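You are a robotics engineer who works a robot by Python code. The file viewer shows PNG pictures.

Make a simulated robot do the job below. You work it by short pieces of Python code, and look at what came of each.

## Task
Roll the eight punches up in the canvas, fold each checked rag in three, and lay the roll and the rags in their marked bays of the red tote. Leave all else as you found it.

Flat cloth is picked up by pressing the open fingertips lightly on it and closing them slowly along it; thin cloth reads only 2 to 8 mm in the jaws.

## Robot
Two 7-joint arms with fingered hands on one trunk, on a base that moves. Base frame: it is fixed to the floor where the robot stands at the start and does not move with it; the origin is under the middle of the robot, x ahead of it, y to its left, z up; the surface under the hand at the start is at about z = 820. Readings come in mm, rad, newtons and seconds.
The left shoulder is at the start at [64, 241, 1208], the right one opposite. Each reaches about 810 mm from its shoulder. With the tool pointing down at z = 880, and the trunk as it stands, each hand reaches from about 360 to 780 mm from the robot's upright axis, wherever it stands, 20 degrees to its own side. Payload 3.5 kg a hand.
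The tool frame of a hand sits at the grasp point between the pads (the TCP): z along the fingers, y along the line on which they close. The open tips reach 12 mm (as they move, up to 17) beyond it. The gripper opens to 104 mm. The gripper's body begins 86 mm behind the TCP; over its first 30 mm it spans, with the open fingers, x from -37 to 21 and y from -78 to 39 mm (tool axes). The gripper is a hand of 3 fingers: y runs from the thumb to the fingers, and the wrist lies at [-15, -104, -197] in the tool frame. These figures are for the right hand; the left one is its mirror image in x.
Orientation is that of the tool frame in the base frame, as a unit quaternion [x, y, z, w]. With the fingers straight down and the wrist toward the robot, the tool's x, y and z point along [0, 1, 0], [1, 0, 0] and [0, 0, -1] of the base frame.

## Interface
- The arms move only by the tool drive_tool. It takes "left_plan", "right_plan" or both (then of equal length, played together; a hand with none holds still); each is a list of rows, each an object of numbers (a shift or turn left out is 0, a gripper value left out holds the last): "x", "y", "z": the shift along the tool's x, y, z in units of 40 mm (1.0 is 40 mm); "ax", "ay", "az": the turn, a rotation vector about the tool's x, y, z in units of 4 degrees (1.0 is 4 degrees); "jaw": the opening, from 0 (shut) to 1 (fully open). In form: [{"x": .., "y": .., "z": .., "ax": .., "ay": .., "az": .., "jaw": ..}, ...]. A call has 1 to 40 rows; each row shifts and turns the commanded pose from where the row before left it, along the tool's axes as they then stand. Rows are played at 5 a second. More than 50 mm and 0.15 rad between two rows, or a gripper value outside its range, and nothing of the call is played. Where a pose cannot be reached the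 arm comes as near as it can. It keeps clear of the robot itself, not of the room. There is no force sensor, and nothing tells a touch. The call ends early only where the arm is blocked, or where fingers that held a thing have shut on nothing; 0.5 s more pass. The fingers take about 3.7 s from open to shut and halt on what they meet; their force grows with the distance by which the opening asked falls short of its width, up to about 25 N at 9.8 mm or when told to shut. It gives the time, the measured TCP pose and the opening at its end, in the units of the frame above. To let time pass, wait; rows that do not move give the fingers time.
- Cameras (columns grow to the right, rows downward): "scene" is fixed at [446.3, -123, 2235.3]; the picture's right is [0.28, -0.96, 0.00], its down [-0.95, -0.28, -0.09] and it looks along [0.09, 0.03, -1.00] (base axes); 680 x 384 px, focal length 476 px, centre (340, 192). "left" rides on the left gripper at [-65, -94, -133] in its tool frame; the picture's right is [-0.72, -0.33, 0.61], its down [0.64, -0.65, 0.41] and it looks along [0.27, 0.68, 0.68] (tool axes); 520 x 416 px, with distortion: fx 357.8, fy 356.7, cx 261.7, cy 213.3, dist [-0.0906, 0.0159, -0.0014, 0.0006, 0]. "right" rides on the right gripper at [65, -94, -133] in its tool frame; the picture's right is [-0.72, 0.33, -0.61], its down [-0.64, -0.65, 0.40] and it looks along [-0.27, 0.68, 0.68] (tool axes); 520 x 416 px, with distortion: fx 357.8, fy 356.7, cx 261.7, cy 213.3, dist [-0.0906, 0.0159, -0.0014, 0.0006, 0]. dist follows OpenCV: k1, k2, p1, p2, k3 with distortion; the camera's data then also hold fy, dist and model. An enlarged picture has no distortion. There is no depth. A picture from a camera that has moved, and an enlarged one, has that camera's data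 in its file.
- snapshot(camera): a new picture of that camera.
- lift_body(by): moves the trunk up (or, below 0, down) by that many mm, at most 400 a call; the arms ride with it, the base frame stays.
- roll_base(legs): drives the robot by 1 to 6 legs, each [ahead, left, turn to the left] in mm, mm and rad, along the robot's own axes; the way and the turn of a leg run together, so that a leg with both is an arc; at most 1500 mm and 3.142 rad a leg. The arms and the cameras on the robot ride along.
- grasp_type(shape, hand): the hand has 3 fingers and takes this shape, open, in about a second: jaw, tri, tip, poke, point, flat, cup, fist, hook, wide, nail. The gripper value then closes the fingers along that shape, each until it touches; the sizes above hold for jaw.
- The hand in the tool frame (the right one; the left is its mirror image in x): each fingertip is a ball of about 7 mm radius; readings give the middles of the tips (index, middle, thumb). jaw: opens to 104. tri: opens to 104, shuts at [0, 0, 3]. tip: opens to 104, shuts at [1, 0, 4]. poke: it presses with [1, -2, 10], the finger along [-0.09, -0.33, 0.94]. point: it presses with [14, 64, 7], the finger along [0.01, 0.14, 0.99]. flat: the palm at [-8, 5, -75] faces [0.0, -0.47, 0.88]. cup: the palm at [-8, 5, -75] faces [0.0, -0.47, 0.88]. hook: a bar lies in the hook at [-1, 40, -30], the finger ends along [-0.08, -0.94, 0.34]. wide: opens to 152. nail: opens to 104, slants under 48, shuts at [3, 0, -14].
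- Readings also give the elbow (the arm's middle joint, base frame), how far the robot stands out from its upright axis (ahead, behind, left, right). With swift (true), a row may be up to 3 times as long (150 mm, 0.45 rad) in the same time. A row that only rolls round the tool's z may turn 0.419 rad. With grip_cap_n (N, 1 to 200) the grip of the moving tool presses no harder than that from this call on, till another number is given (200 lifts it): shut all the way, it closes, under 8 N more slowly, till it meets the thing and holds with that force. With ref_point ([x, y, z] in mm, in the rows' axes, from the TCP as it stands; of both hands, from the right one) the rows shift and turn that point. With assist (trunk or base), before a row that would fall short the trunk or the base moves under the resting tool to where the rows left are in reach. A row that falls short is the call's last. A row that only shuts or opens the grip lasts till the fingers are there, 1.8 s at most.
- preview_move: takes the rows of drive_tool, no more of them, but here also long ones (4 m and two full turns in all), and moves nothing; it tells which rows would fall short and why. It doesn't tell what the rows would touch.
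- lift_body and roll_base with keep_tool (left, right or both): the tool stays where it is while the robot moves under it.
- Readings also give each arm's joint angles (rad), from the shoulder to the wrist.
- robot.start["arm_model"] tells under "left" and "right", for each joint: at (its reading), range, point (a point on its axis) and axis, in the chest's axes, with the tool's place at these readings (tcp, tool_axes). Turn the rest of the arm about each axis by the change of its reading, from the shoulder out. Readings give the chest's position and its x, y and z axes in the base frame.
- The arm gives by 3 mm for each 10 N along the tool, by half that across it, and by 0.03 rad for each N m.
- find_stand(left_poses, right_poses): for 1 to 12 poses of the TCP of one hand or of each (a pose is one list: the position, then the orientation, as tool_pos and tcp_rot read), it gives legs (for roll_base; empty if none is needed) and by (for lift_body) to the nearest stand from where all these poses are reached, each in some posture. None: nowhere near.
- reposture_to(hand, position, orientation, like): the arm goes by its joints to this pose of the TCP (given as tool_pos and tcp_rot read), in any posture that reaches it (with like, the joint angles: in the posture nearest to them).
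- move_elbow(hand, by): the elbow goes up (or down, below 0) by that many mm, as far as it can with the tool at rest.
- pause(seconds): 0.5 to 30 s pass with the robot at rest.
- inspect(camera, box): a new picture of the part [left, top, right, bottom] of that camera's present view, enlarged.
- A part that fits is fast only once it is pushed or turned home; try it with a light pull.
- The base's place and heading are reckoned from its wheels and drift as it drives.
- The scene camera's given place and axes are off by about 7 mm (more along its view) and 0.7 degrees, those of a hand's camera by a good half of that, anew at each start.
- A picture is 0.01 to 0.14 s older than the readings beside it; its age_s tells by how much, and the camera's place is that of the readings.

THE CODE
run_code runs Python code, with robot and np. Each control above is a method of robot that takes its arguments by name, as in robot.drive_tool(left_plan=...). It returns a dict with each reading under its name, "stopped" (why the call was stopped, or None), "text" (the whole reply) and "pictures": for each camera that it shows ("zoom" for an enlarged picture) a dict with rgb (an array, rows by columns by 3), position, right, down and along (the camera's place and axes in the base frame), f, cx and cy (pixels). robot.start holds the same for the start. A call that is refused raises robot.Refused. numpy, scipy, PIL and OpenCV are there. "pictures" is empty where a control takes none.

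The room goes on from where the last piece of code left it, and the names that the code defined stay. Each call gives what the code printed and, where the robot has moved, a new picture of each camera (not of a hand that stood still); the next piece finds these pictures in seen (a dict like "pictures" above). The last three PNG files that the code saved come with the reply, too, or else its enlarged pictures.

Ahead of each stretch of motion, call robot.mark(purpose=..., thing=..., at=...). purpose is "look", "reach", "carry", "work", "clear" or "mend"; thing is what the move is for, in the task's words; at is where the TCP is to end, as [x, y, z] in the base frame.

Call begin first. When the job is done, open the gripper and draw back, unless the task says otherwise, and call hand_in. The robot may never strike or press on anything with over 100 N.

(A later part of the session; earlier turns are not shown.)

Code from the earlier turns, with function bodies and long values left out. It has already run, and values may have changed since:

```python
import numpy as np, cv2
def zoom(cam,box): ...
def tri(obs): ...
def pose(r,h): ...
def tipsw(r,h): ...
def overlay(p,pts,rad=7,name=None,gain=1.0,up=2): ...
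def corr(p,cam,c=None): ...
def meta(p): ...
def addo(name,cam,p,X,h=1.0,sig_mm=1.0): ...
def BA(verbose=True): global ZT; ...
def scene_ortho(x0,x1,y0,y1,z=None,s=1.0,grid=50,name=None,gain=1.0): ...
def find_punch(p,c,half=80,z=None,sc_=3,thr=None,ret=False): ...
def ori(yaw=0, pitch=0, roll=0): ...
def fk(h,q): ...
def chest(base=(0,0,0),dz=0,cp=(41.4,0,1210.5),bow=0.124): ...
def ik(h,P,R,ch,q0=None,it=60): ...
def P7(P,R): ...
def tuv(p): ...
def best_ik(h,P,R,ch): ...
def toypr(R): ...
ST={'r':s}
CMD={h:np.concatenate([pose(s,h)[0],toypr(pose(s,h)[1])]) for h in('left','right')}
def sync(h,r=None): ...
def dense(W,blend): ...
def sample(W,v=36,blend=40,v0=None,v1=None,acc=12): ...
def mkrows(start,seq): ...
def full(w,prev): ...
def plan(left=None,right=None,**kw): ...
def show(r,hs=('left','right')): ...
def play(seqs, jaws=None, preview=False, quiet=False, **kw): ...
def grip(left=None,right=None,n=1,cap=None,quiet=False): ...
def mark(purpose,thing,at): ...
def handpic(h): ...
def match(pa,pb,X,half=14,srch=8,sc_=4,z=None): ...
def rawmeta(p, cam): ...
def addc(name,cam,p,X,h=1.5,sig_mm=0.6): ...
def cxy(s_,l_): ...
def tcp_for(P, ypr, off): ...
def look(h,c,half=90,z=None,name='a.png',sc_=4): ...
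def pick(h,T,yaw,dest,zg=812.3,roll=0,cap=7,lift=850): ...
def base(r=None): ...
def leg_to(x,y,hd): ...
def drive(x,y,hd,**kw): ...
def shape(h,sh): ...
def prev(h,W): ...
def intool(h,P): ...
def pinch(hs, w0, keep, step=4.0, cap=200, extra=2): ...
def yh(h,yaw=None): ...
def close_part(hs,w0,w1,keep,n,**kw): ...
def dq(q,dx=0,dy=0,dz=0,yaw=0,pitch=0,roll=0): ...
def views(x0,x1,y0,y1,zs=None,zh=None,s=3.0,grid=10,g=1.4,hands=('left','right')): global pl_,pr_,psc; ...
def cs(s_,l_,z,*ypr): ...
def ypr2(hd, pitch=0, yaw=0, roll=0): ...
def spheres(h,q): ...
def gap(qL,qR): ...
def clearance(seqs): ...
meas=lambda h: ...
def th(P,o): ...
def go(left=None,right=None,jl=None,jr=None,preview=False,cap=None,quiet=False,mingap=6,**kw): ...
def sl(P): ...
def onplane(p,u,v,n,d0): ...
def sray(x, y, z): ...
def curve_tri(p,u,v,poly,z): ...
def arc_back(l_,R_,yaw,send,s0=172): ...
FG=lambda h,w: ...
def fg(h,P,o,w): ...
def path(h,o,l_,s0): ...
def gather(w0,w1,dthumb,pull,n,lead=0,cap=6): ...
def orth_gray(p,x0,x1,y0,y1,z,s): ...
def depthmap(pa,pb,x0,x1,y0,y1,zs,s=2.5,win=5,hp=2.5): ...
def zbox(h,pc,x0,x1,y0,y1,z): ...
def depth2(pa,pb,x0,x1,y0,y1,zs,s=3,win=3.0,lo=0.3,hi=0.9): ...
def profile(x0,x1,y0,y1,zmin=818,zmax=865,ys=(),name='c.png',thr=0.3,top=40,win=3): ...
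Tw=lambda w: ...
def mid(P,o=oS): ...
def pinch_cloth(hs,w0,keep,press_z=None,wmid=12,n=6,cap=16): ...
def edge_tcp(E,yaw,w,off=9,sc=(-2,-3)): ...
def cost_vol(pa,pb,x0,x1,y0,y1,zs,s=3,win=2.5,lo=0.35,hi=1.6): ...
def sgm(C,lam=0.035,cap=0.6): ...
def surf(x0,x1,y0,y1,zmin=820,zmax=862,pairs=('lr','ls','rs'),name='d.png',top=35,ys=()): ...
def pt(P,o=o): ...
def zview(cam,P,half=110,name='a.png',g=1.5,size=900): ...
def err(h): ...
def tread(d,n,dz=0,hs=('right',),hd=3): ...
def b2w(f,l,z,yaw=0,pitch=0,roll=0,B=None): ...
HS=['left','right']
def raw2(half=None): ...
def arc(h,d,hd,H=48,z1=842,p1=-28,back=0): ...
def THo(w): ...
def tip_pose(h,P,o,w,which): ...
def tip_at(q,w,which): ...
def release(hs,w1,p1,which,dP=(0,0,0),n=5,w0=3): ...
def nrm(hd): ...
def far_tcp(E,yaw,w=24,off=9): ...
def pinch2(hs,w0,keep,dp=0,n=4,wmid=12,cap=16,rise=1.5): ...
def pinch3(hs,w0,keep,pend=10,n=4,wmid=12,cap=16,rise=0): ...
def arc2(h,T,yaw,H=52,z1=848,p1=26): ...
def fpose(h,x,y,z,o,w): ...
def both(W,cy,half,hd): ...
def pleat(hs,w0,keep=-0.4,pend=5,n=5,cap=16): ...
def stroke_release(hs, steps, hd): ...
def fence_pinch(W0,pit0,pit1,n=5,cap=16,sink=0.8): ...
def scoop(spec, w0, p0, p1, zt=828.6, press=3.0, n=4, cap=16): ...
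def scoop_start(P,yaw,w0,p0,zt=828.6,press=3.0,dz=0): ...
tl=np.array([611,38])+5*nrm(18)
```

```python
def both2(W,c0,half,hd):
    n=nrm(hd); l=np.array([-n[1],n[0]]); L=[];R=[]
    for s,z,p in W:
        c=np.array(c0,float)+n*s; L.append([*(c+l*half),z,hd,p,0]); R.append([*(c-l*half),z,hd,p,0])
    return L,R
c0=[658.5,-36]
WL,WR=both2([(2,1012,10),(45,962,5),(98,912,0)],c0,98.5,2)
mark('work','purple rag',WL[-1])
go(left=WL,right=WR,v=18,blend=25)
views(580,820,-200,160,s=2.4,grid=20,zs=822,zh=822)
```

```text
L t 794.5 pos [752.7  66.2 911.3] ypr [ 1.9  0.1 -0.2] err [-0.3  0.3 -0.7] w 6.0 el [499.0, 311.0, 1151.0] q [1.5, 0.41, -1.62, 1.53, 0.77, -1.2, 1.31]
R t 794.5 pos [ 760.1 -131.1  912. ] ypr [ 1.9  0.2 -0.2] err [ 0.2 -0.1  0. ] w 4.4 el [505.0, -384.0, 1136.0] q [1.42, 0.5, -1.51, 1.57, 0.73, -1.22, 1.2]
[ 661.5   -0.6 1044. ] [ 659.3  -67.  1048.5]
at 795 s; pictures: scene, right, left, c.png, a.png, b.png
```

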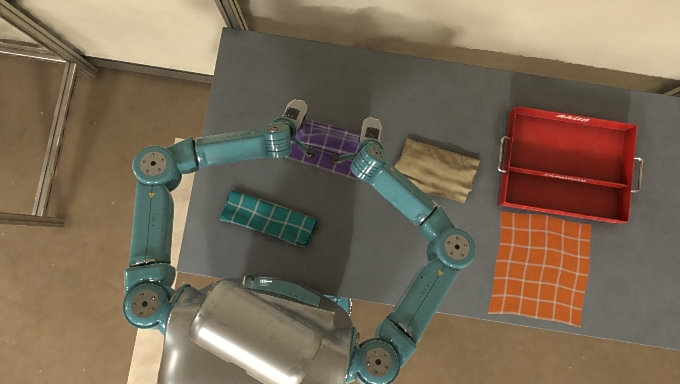

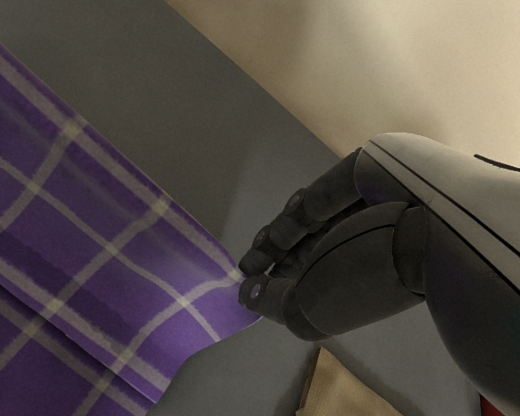

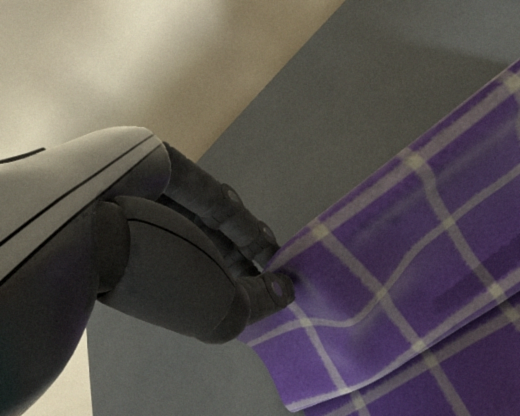

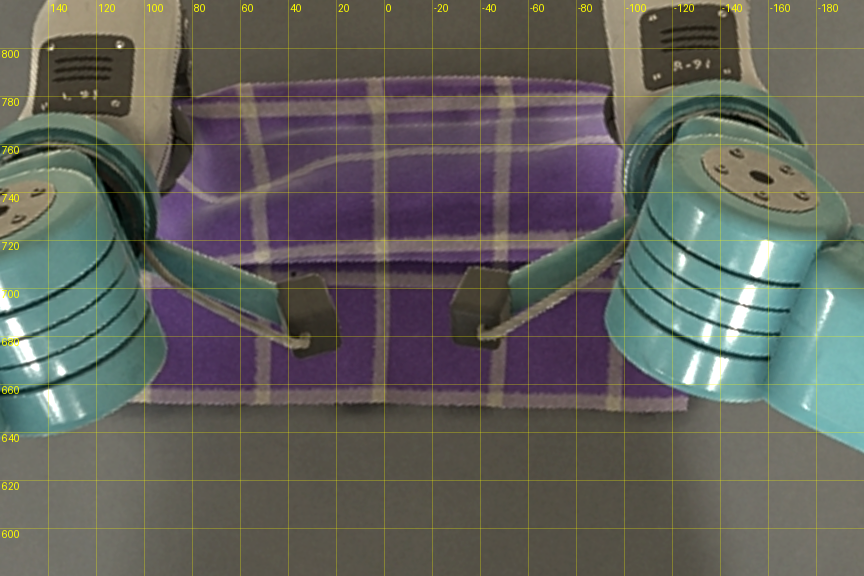

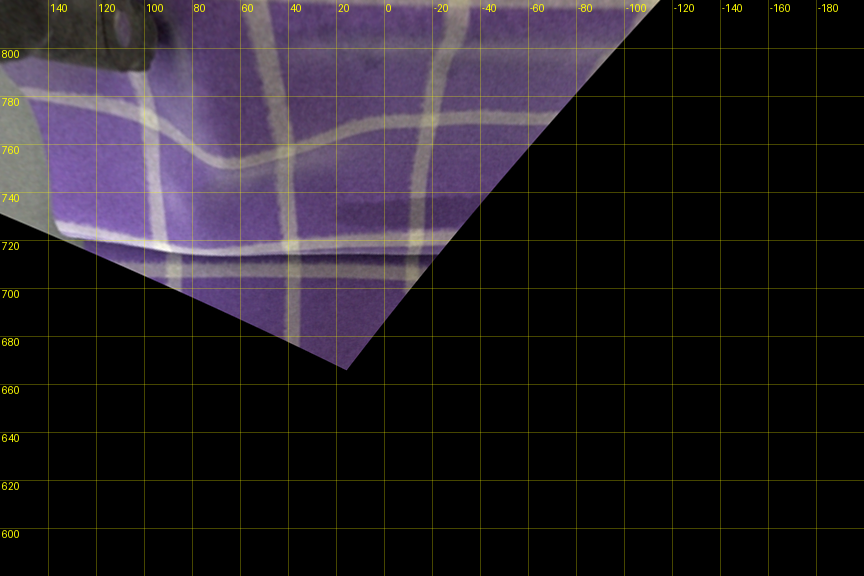

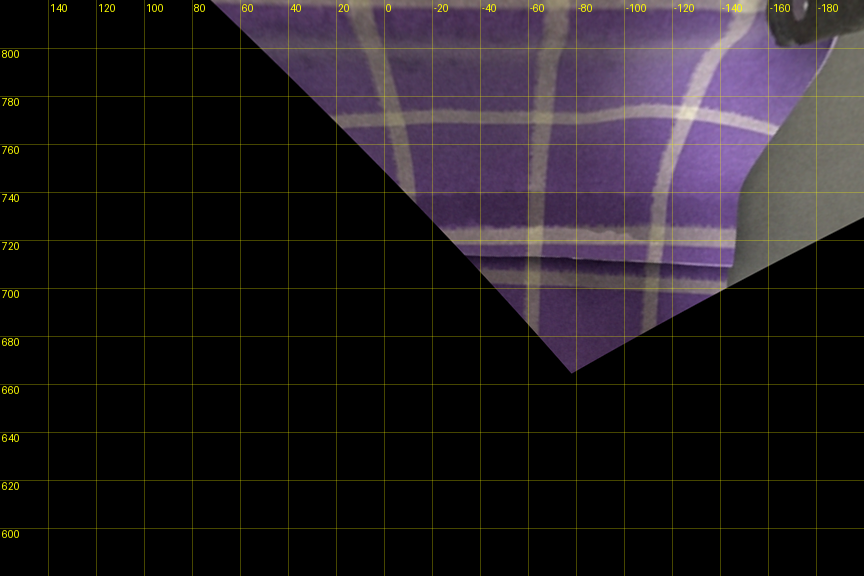

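```python
WL,WR=both2([(112,925,0),(135,918,0)],c0,98.5,1)
go(left=WL,right=WR,v=12,blend=12)
views(580,840,-200,160,s=2.4,grid=20,zs=822,zh=822)
```

```text
L t 797.5 pos [791.6  65.2 917.5] ypr [ 1.   0.1 -0.2] err [-0.2  0.4 -0.5] w 6.0 el [507.0, 289.0, 1157.0] q [1.52, 0.33, -1.62, 1.32, 0.84, -1.11, 1.17]
R t 797.5 pos [ 795.1 -131.7  917.9] ypr [ 0.8 -0.  -0.2] err [-0.1  0.4 -0.1] w 4.4 el [514.0, -363.0, 1140.0] q [1.44, 0.43, -1.49, 1.39, 0.78, -1.17, 1.1]
[ 699.    -0.7 1050.1] [ 696.3  -65.7 1054.6]
at 798 s; pictures: scene, right, left, c.png, a.png, b.png
```

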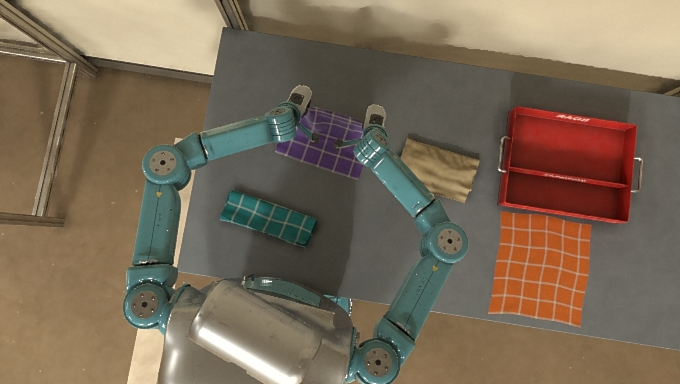

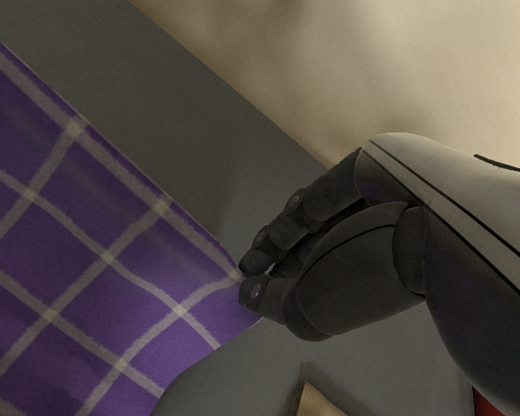

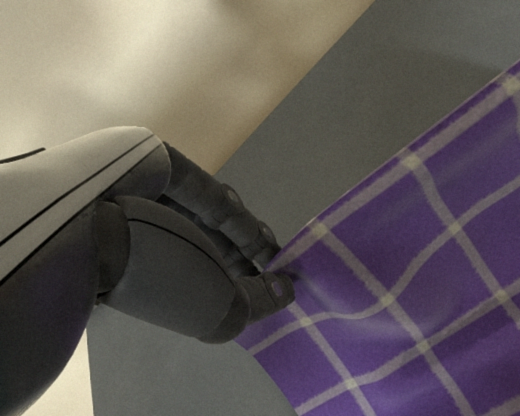

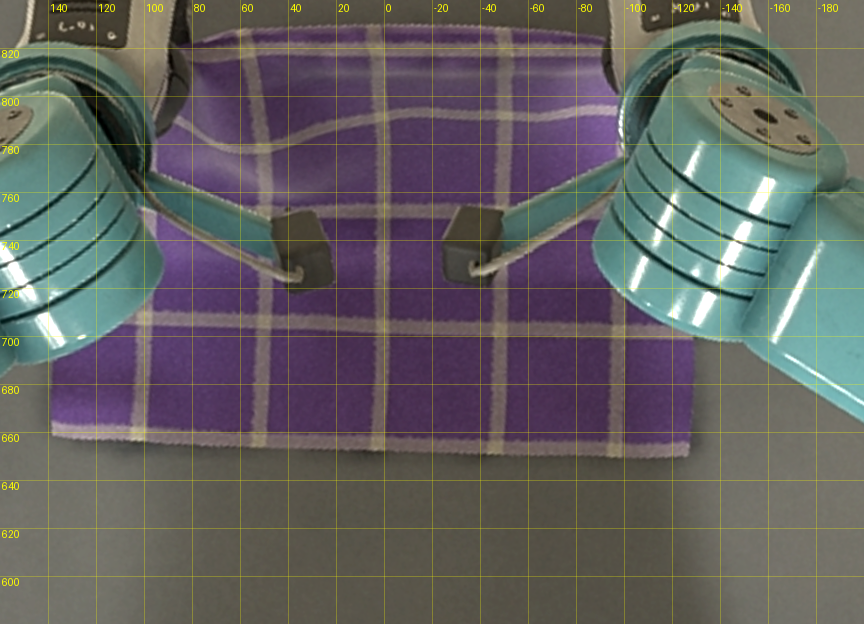

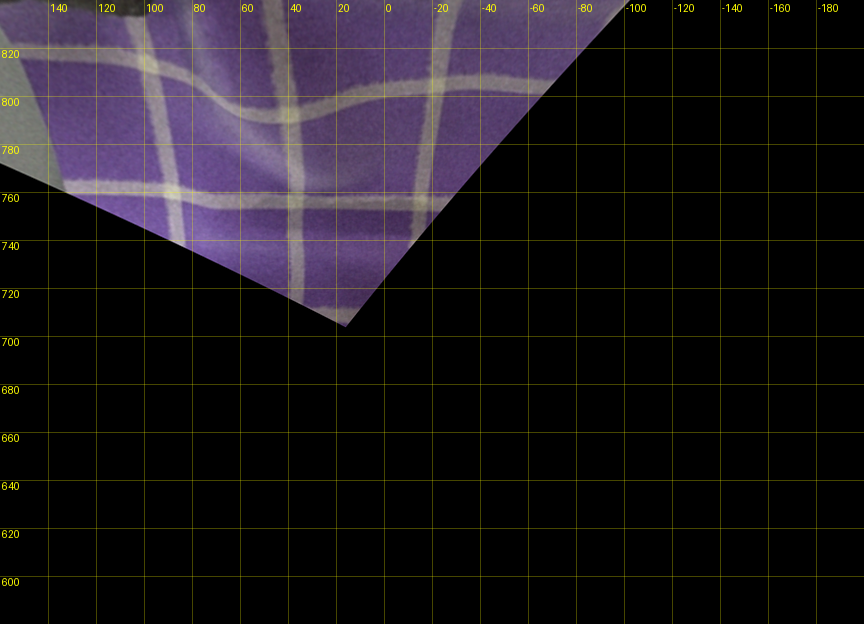

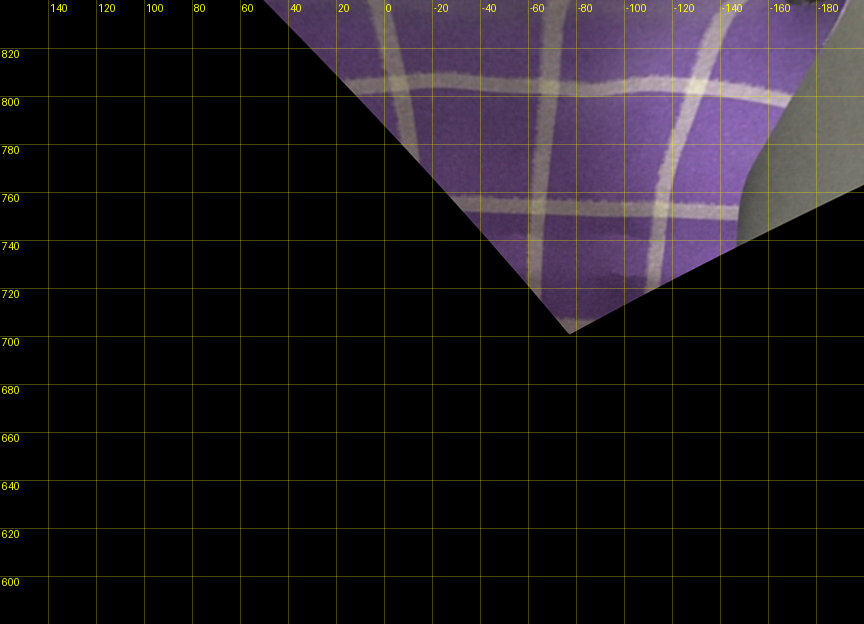

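```python
WL=[[790,68,898,0,8,0],[762,72,893,-1,18,0],[718,76,880,-2,24,0],[688,79,858,-2,22,0],[676,79,840,-2,14,0]]
WR=[[790,-129,898,0,8,0],[759,-125,893,-1,18,0],[712,-121,880,-2,24,0],[681,-118,858,-2,22,0],[668,-118,840,-2,14,0]]
go(left=WL,right=WR,v=18,blend=20)
views(580,840,-200,160,s=2.4,grid=20,zs=828,zh=828)
```

```text
L t 802.0 pos [675.8  79.4 839.7] ypr [-2.3 14.   0.1] err [-0.2  0.4 -0.3] w 6.0 el [458.0, 357.0, 1094.0] q [1.28, 0.57, -1.78, 1.9, 0.15, -1.24, 1.66]
R t 802.0 pos [ 668.2 -118.3  839.8] ypr [-2.  14.   0.1] err [ 0.2 -0.3 -0.2] w 4.4 el [470.0, -397.0, 1067.0] q [1.16, 0.55, -1.66, 1.93, 0.1, -1.42, 1.67]
[550.7  20.  945.2] [542.7 -46.8 949.4]
at 802 s; pictures: scene, right, left, c.png, a.png, b.png
```

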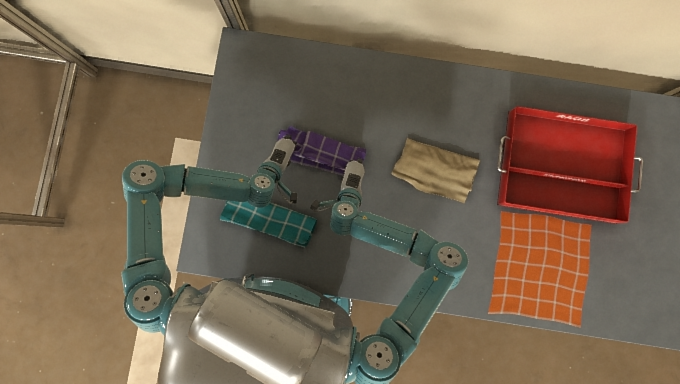

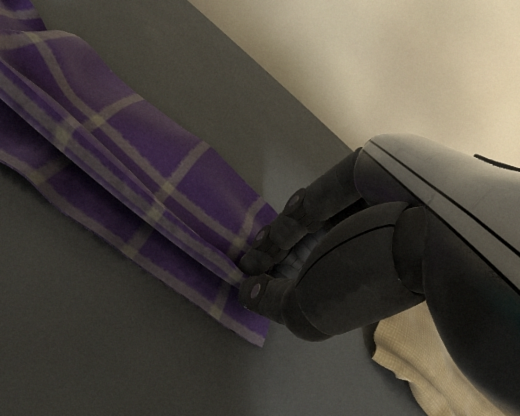

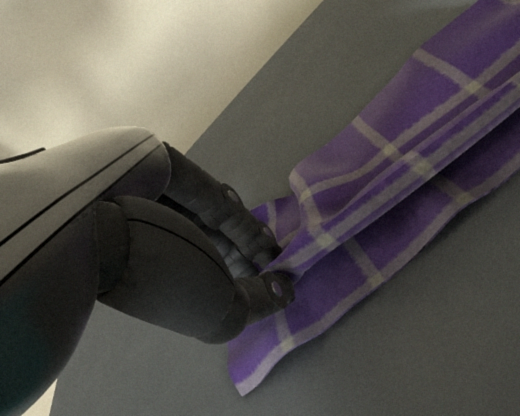

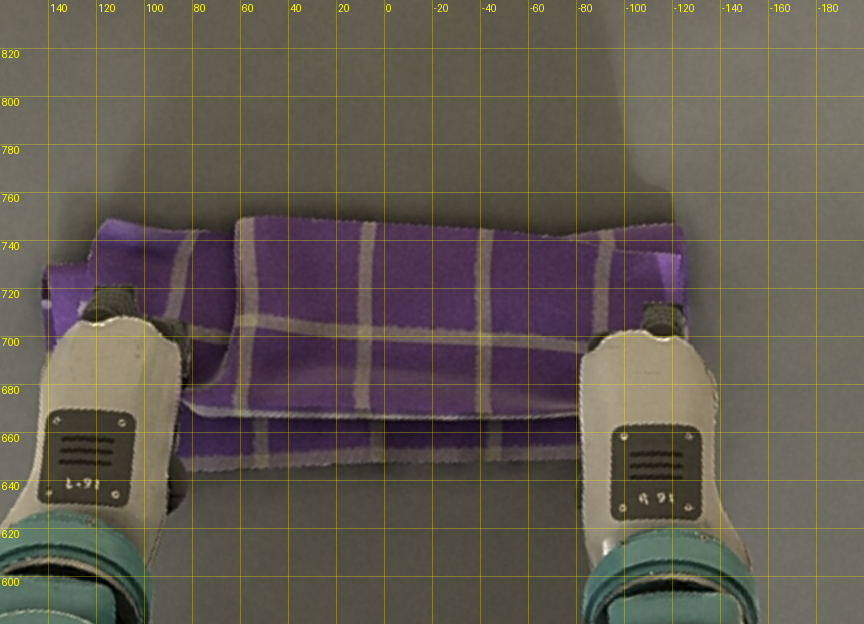

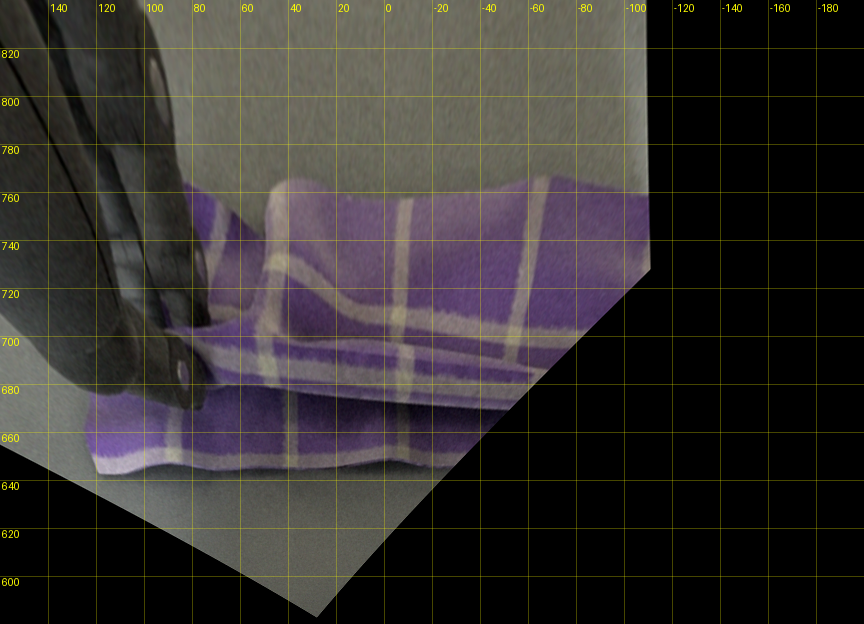

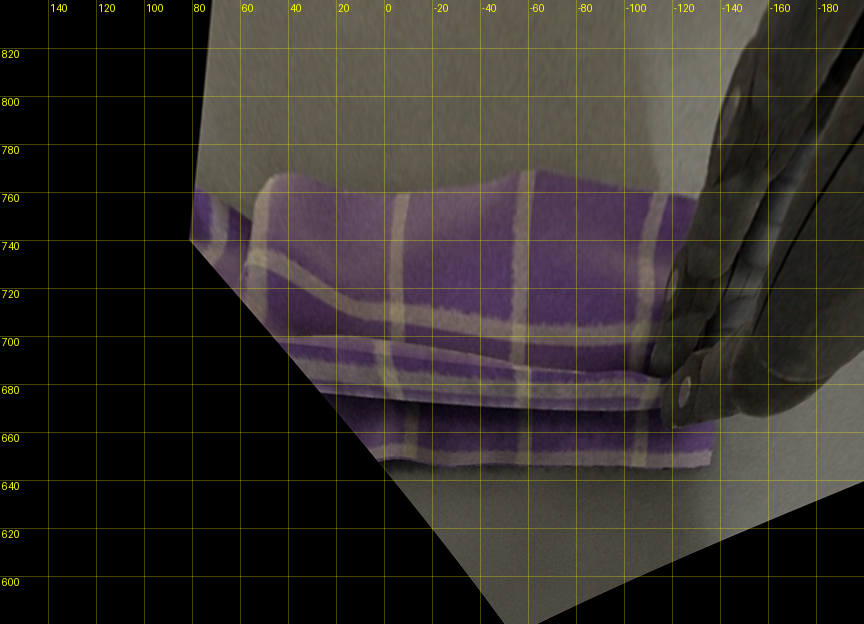

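```python
mark('clear','purple rag',[640,100,885])
release(HS,34,0,'f',dP=(-3,0,0),n=5)
go(left=[dq(CMD['left'],-6,3,14),[630,110,885,0,0,0]],right=[dq(CMD['right'],-6,-3,14),[625,-140,885,0,0,0]],v=25,blend=10)
views(580,840,-200,160,s=2.4,grid=20,zs=828,zh=828)
```

```text
L t 803.6 pos [657.9  79.8 841.4] ypr [-2.3  0.2 -0.1] err [-0.2  0.3 -0.8] w 31.6 el [469.0, 355.0, 1116.0] q [1.36, 0.56, -1.75, 1.87, 0.51, -1.22, 1.52]
R t 803.6 pos [ 650.2 -117.   842.1] ypr [-1.9  0.3  0. ] err [ 0.1  0.5 -0.1] w 32.4 el [479.0, -397.0, 1083.0] q [1.22, 0.55, -1.59, 1.92, 0.44, -1.42, 1.55]
[[682.0, 73.0, 837.0], [682.0, 90.0, 837.0], [634.0, 81.0, 838.0]]
[[674.0, -112.0, 837.0], [674.0, -129.0, 838.0], [626.0, -116.0, 839.0]]
L t 805.0 pos [629.9 110.1 885.1] ypr [-0.2  0.2  0. ] err [-0.1  0.1  0.1] w 32.2 el [452.0, 390.0, 1136.0] q [1.42, 0.7, -1.7, 2.09, 0.56, -1.34, 1.53]
R t 805.0 pos [ 625.3 -139.9  885.2] ypr [-0.   0.1  0.1] err [0.3 0.1 0.2] w 32.8 el [470.1, -430.0, 1103.0] q [1.26, 0.67, -1.55, 2.12, 0.51, -1.49, 1.52]
[ 536.1   46.5 1017.3] [ 527.3  -72.8 1022.1]
at 805 s; pictures: scene, right, left, c.png, a.png, b.png
```

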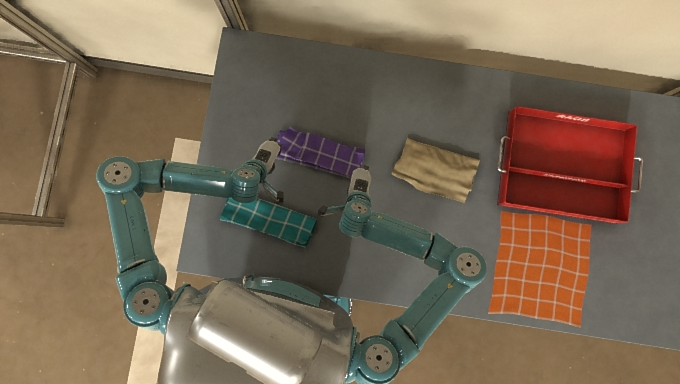

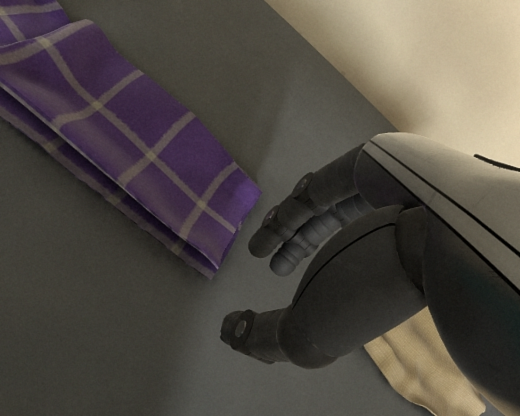

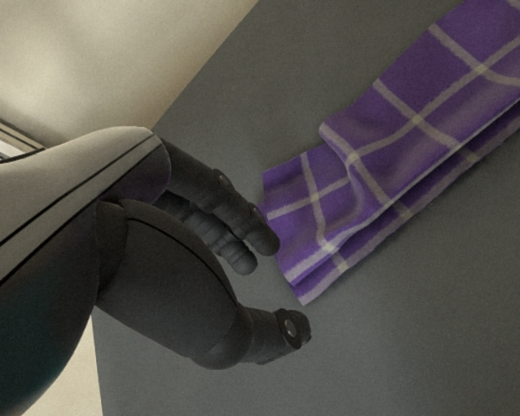

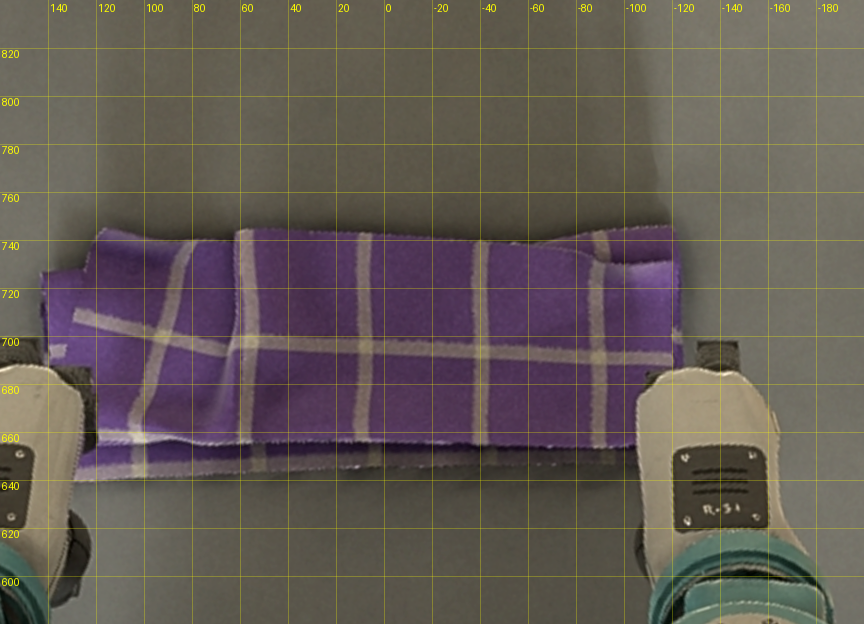

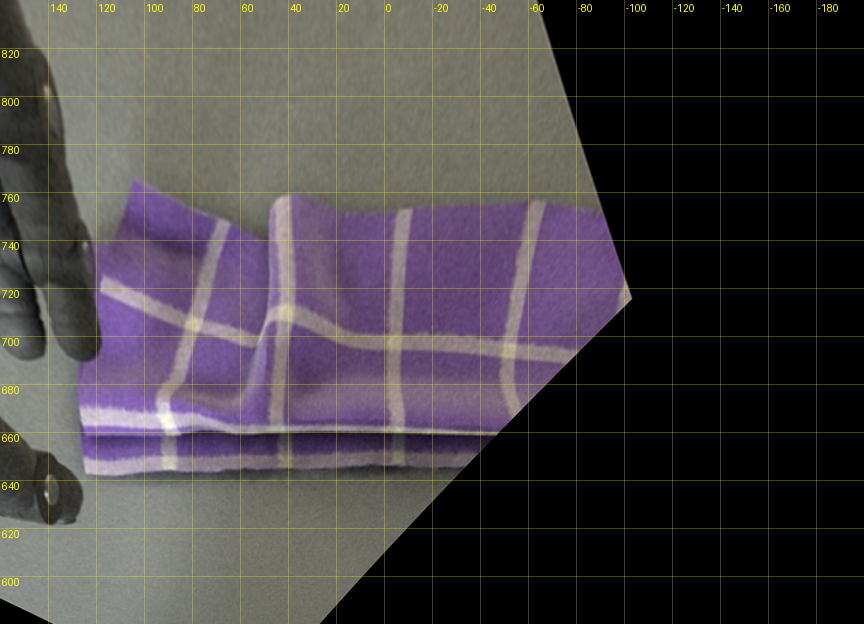

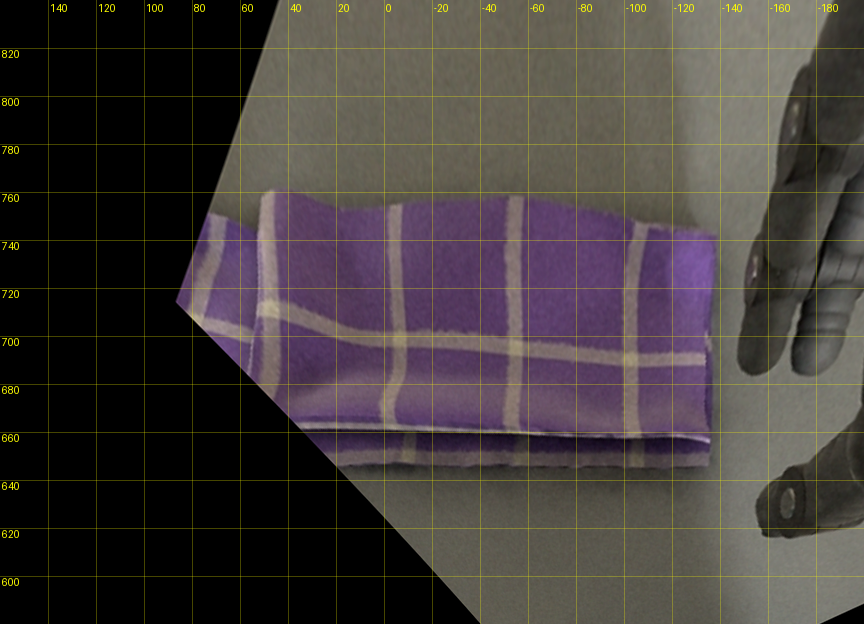

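```python
oL=(0,-12,0); oR=(0,-12,0)
WL=[fpose('left',700,85,862,oL,34),fpose('left',714,72,845,oL,34),fpose('left',714,74,830.3,oL,34)]
WR=[fpose('right',690,-120,862,oR,34),fpose('right',700,-112,843,oR,34),fpose('right',700,-112,828.8,oR,34)]
mark('work','purple rag',WL[-1])
go(left=WL,right=WR,v=22,blend=10,quiet=True)
for h in HS: print(np.round(tipsw(ST['r'],h),1).tolist(),np.round(err(h),1))
go(left=[fpose('left',712,100,830.3,oL,34)],v=7,quiet=True)
print(np.round(tipsw(ST['r'],'left'),1).tolist(),np.round(err('left'),1))
views(580,840,-200,160,s=2.4,grid=20,zs=828,zh=828)
```

```text
[[712.8, 67.7, 831.9], [713.5, 84.6, 830.9], [667.0, 74.2, 841.9]] [-0.1 -0.2  1.1]
[[700.5, -105.6, 830.5], [700.7, -124.4, 830.9], [654.0, -112.0, 840.9]] [ 1.  -0.3  1.7]
[[712.0, 91.5, 831.1], [711.4, 108.0, 831.4], [663.4, 99.0, 842.3]] [-0.1 -1.7  1.6]
[624.7  35.6 989.6] [609.3 -44.  993.5]
at 808 s; pictures: scene, right, left, c.png, a.png, b.png
```

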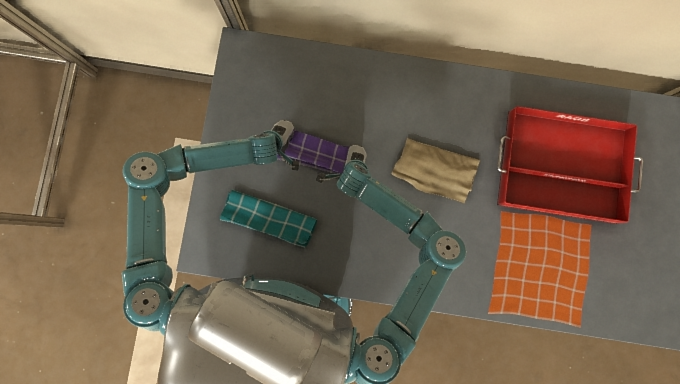

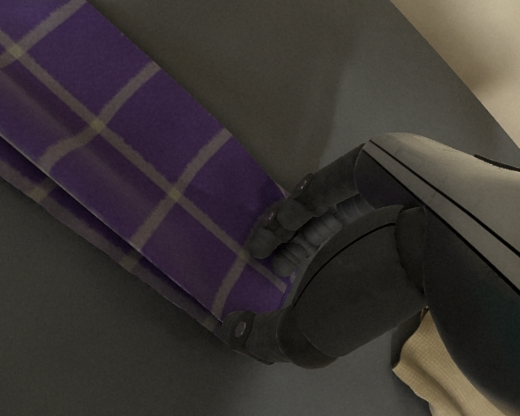

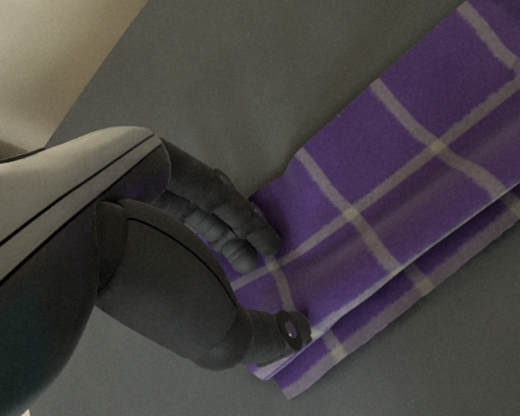

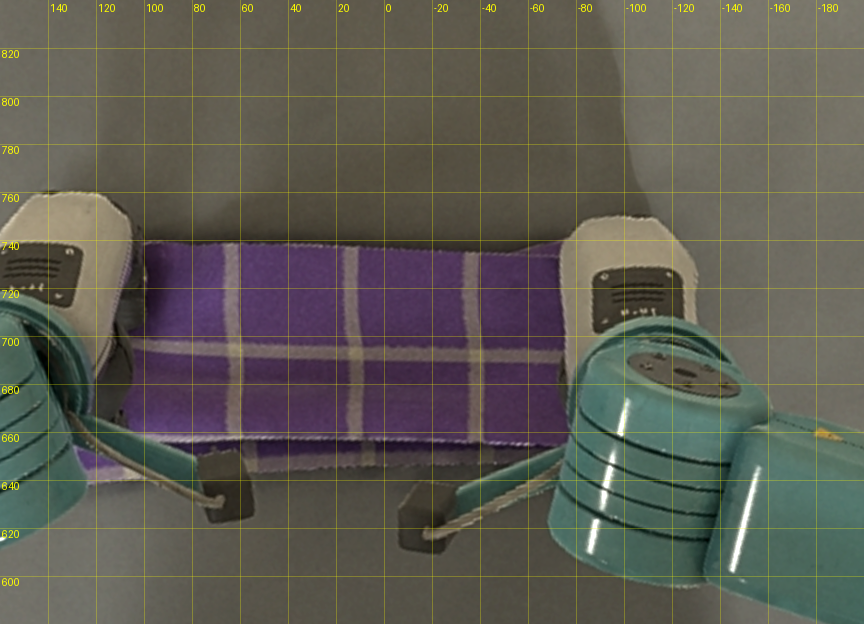

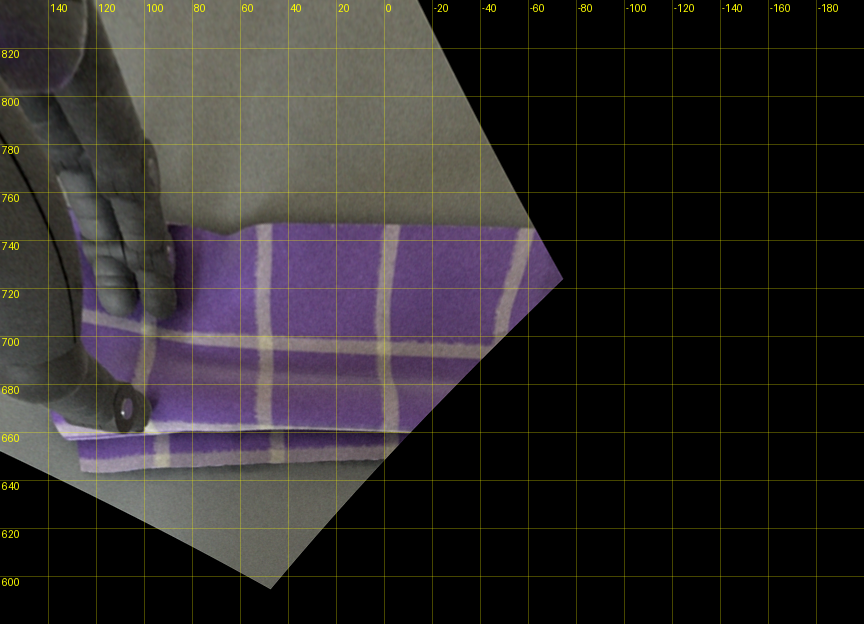

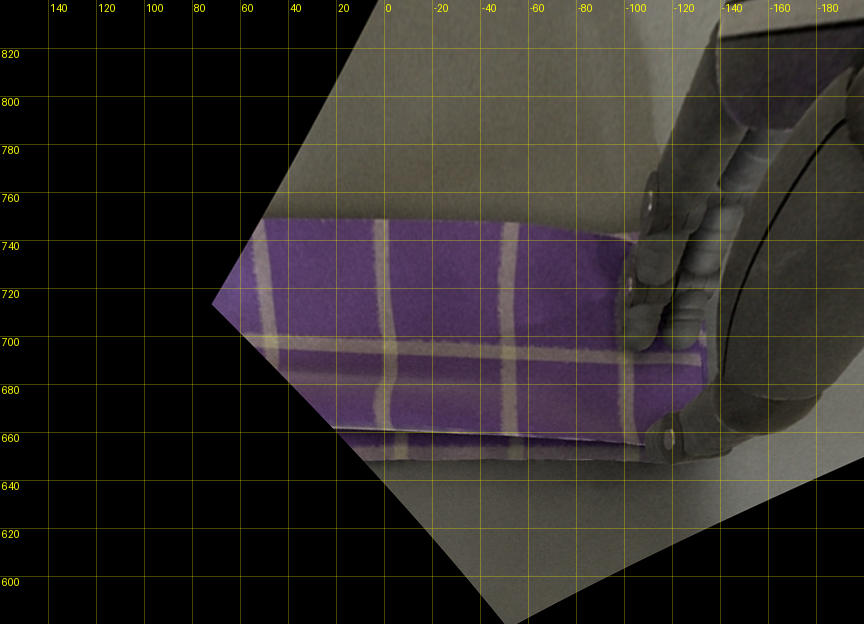

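```python
qL=b2w(415,117,905); qR=b2w(415,-117,905)
mark('clear','purple rag',qL)
go(left=[dq(CMD['left'],-4,0,30),qL],right=[dq(CMD['right'],-4,0,30),qR],jl={3:24},jr={3:24},v=40,quiet=True)
I,_=scene_ortho(360,820,-200,280,z=828,s=1.9,grid=20,name='d.png',gain=1.4)
hd=7.9; C=np.array([405.5,-738.5])+[2,-13]; B=C-402*nrm(hd); print(B,tuv(B))
mark('reach','orange rag',[*(B+415*nrm(hd)),905])
drive(B[0],B[1],hd)
views(340,780,-940,-520,s=2,grid=20)
```

```text
[   9.3 -806.8] [-382.2 -557.9]
base [  14.6 -804.1    8. ] uv [-376.6 -556.1] chest [61.4, -797.1, 1211.4]
L t 814.4 pos [ 411.4 -631.3  904.9] ypr [ 7.9 -0.1 -0.1] err [0. 0. 0.] w 22.0 el [265.0, -357.0, 1141.0] q [1.44, 0.68, -1.73, 2.3, 0.56, -1.54, 1.7]
R t 814.4 pos [ 443.3 -863.6  905.2] ypr [ 8.  -0.1 -0.1] err [0. 0. 0.] w 23.2 el [364.0, -1172.0, 1110.0] q [1.29, 0.7, -1.57, 2.31, 0.52, -1.6, 1.59]
[ 328.1 -707.3 1037.6] [ 337.6 -810.4 1042.5]
at 814 s; pictures: scene, right, left, c.png, a.png, b.png
```

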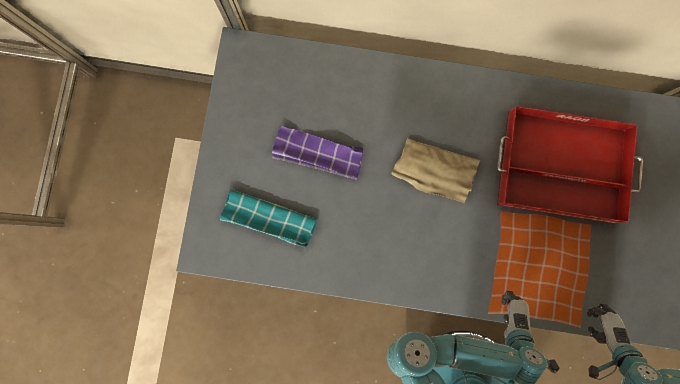

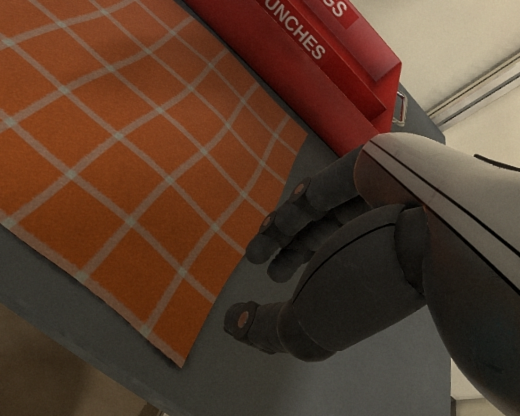

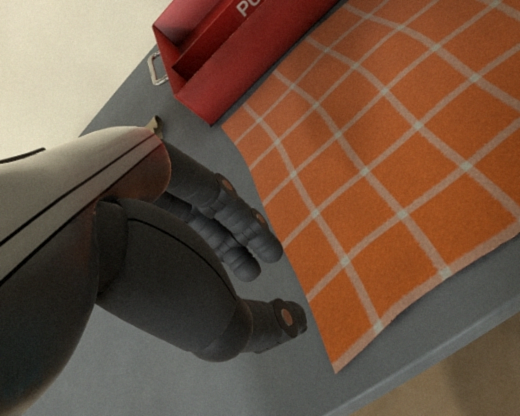

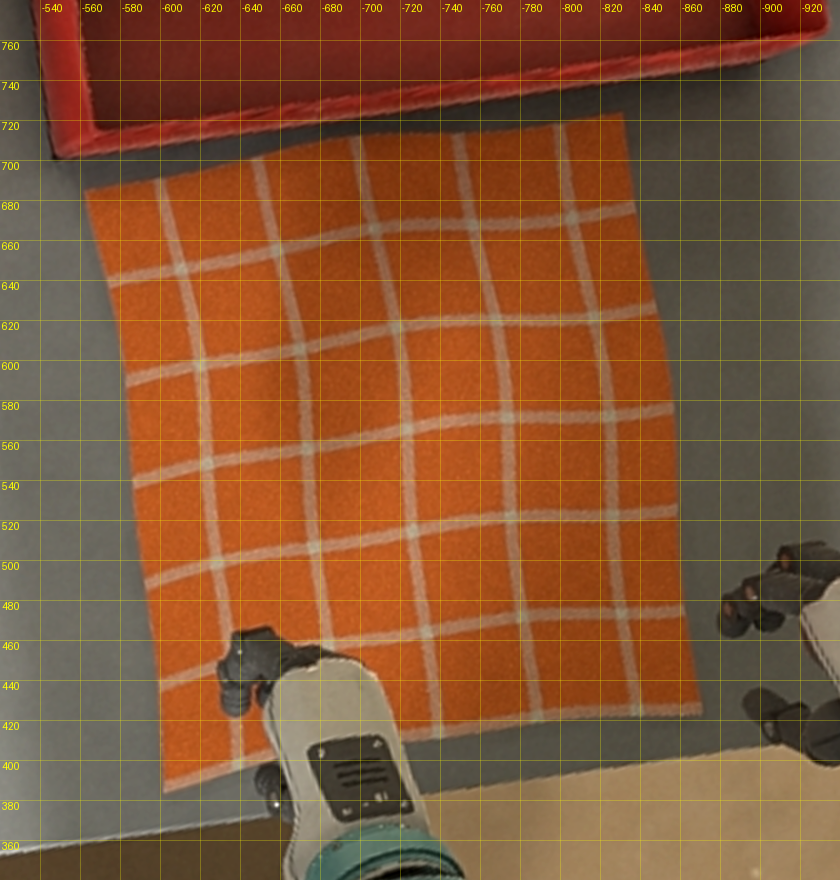

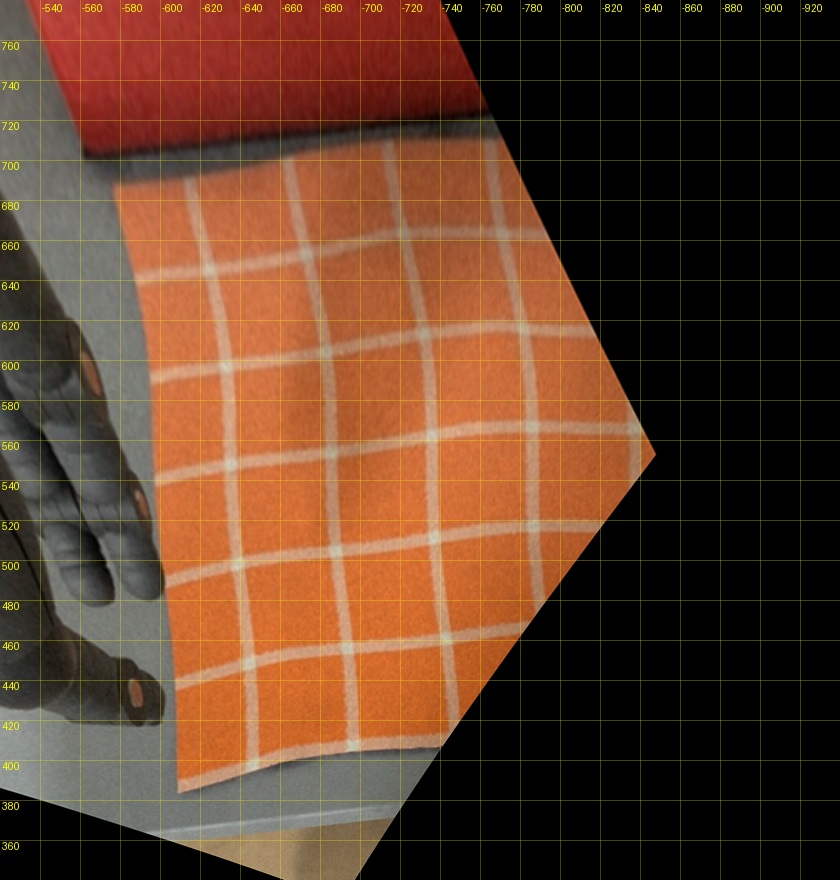

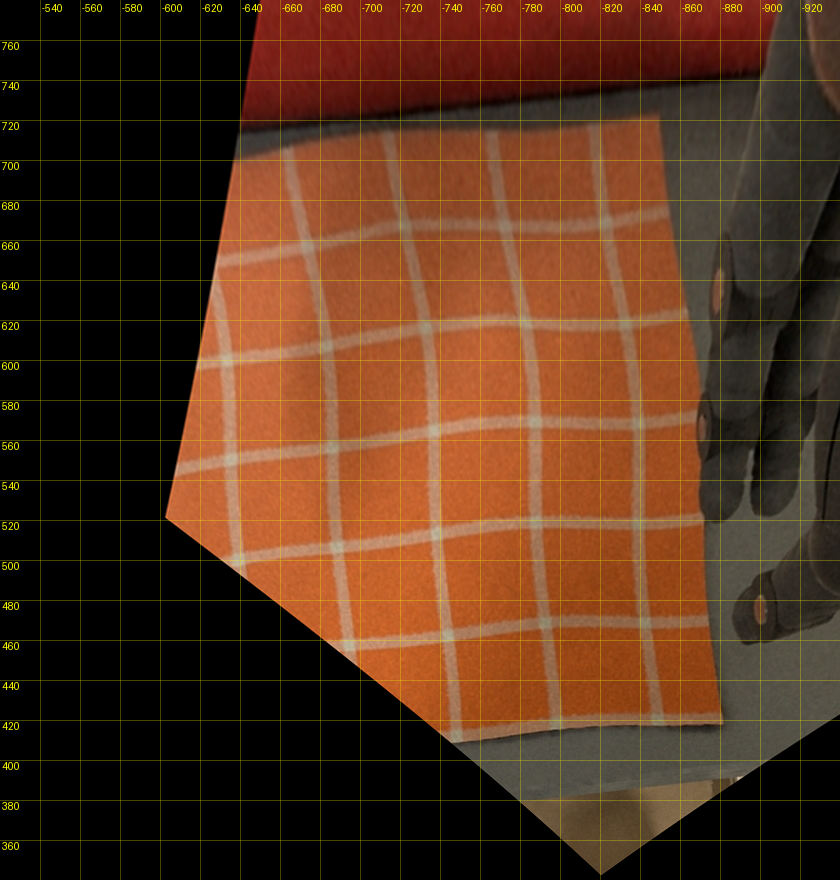

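```python
tl=edge_tcp([389.5,-628],8,25,sc=(0,0)); tr=edge_tcp([417.5,-862],8,25,sc=(0,0)); print(tl,tr)
mark('reach','orange rag',[*tl,830])
go(left=[[*tl,850,8,0,0],[*tl,829.8,8,0,0]],right=[[*tr,850,8,0,0],[*tr,829.8,8,0,0]],v=30,quiet=True)
ok=True
for h in HS:
    T=tipsw(ST['r'],h); print(np.round(T,1).tolist(),np.round(err(h),1)); ok&=T[:2,2].min()<830.3
if ok:
    mark('work','orange rag',[500,-612,842])
    pinch_cloth(HS,24,{'left':-0.5,'right':-0.5},n=4)
raw2()
```

```text
[ 400.9 -626.4] [ 428.9 -860.4]
[[419.5, -630.1, 828.9], [419.3, -614.0, 828.0], [381.3, -629.8, 829.3]] [ 0.7 -1.1  3. ]
[[446.3, -852.9, 829.1], [450.6, -869.6, 828.5], [410.0, -864.5, 829.7]] [ 0.7 -0.8  2.8]
[[-5.9, 9.9, 2.7], [11.1, 10.1, 2.5], [-0.5, -3.9, 0.2]]
[[5.6, 9.1, 2.9], [-10.8, 10.6, 3.0], [0.8, -7.5, 1.6]]
L t 818.6 pos [ 398.3 -628.3  833.4] ypr [ 7.9  0.2 -0.2] err [ 0.4 -1.5  2.1] w 7.6 el [252.0, -360.0, 1103.0] q [1.29, 0.68, -1.85, 2.22, 0.34, -1.45, 1.76]
R t 818.6 pos [ 425.8 -861.1  832.6] ypr [ 8. -0.  0.] err [-0.1 -0.3  1.3] w 7.6 el [349.0, -1166.0, 1072.0] q [1.14, 0.66, -1.69, 2.21, 0.3, -1.52, 1.65]
[[-6.1, 9.0, 3.3], [10.5, 6.3, 0.8], [-1.3, -5.7, 0.6]]
[[5.7, 8.6, 3.2], [-11.5, 7.2, 1.6], [1.0, -4.4, 0.1]]
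left [np.float64(181.401560926961), np.float64(211.7363373716334), np.float64(361.401560926961), np.float64(355.7363373716334)] (417, 520, 3) 1.3461538461538463
right [np.float64(168.09026307148582), np.float64(211.8837372695391), np.float64(348.0902630714858), np.float64(355.8837372695391)] (417, 520, 3) 1.3461538461538463
at 819 s; pictures: scene, right, left, a.png, b.png
```

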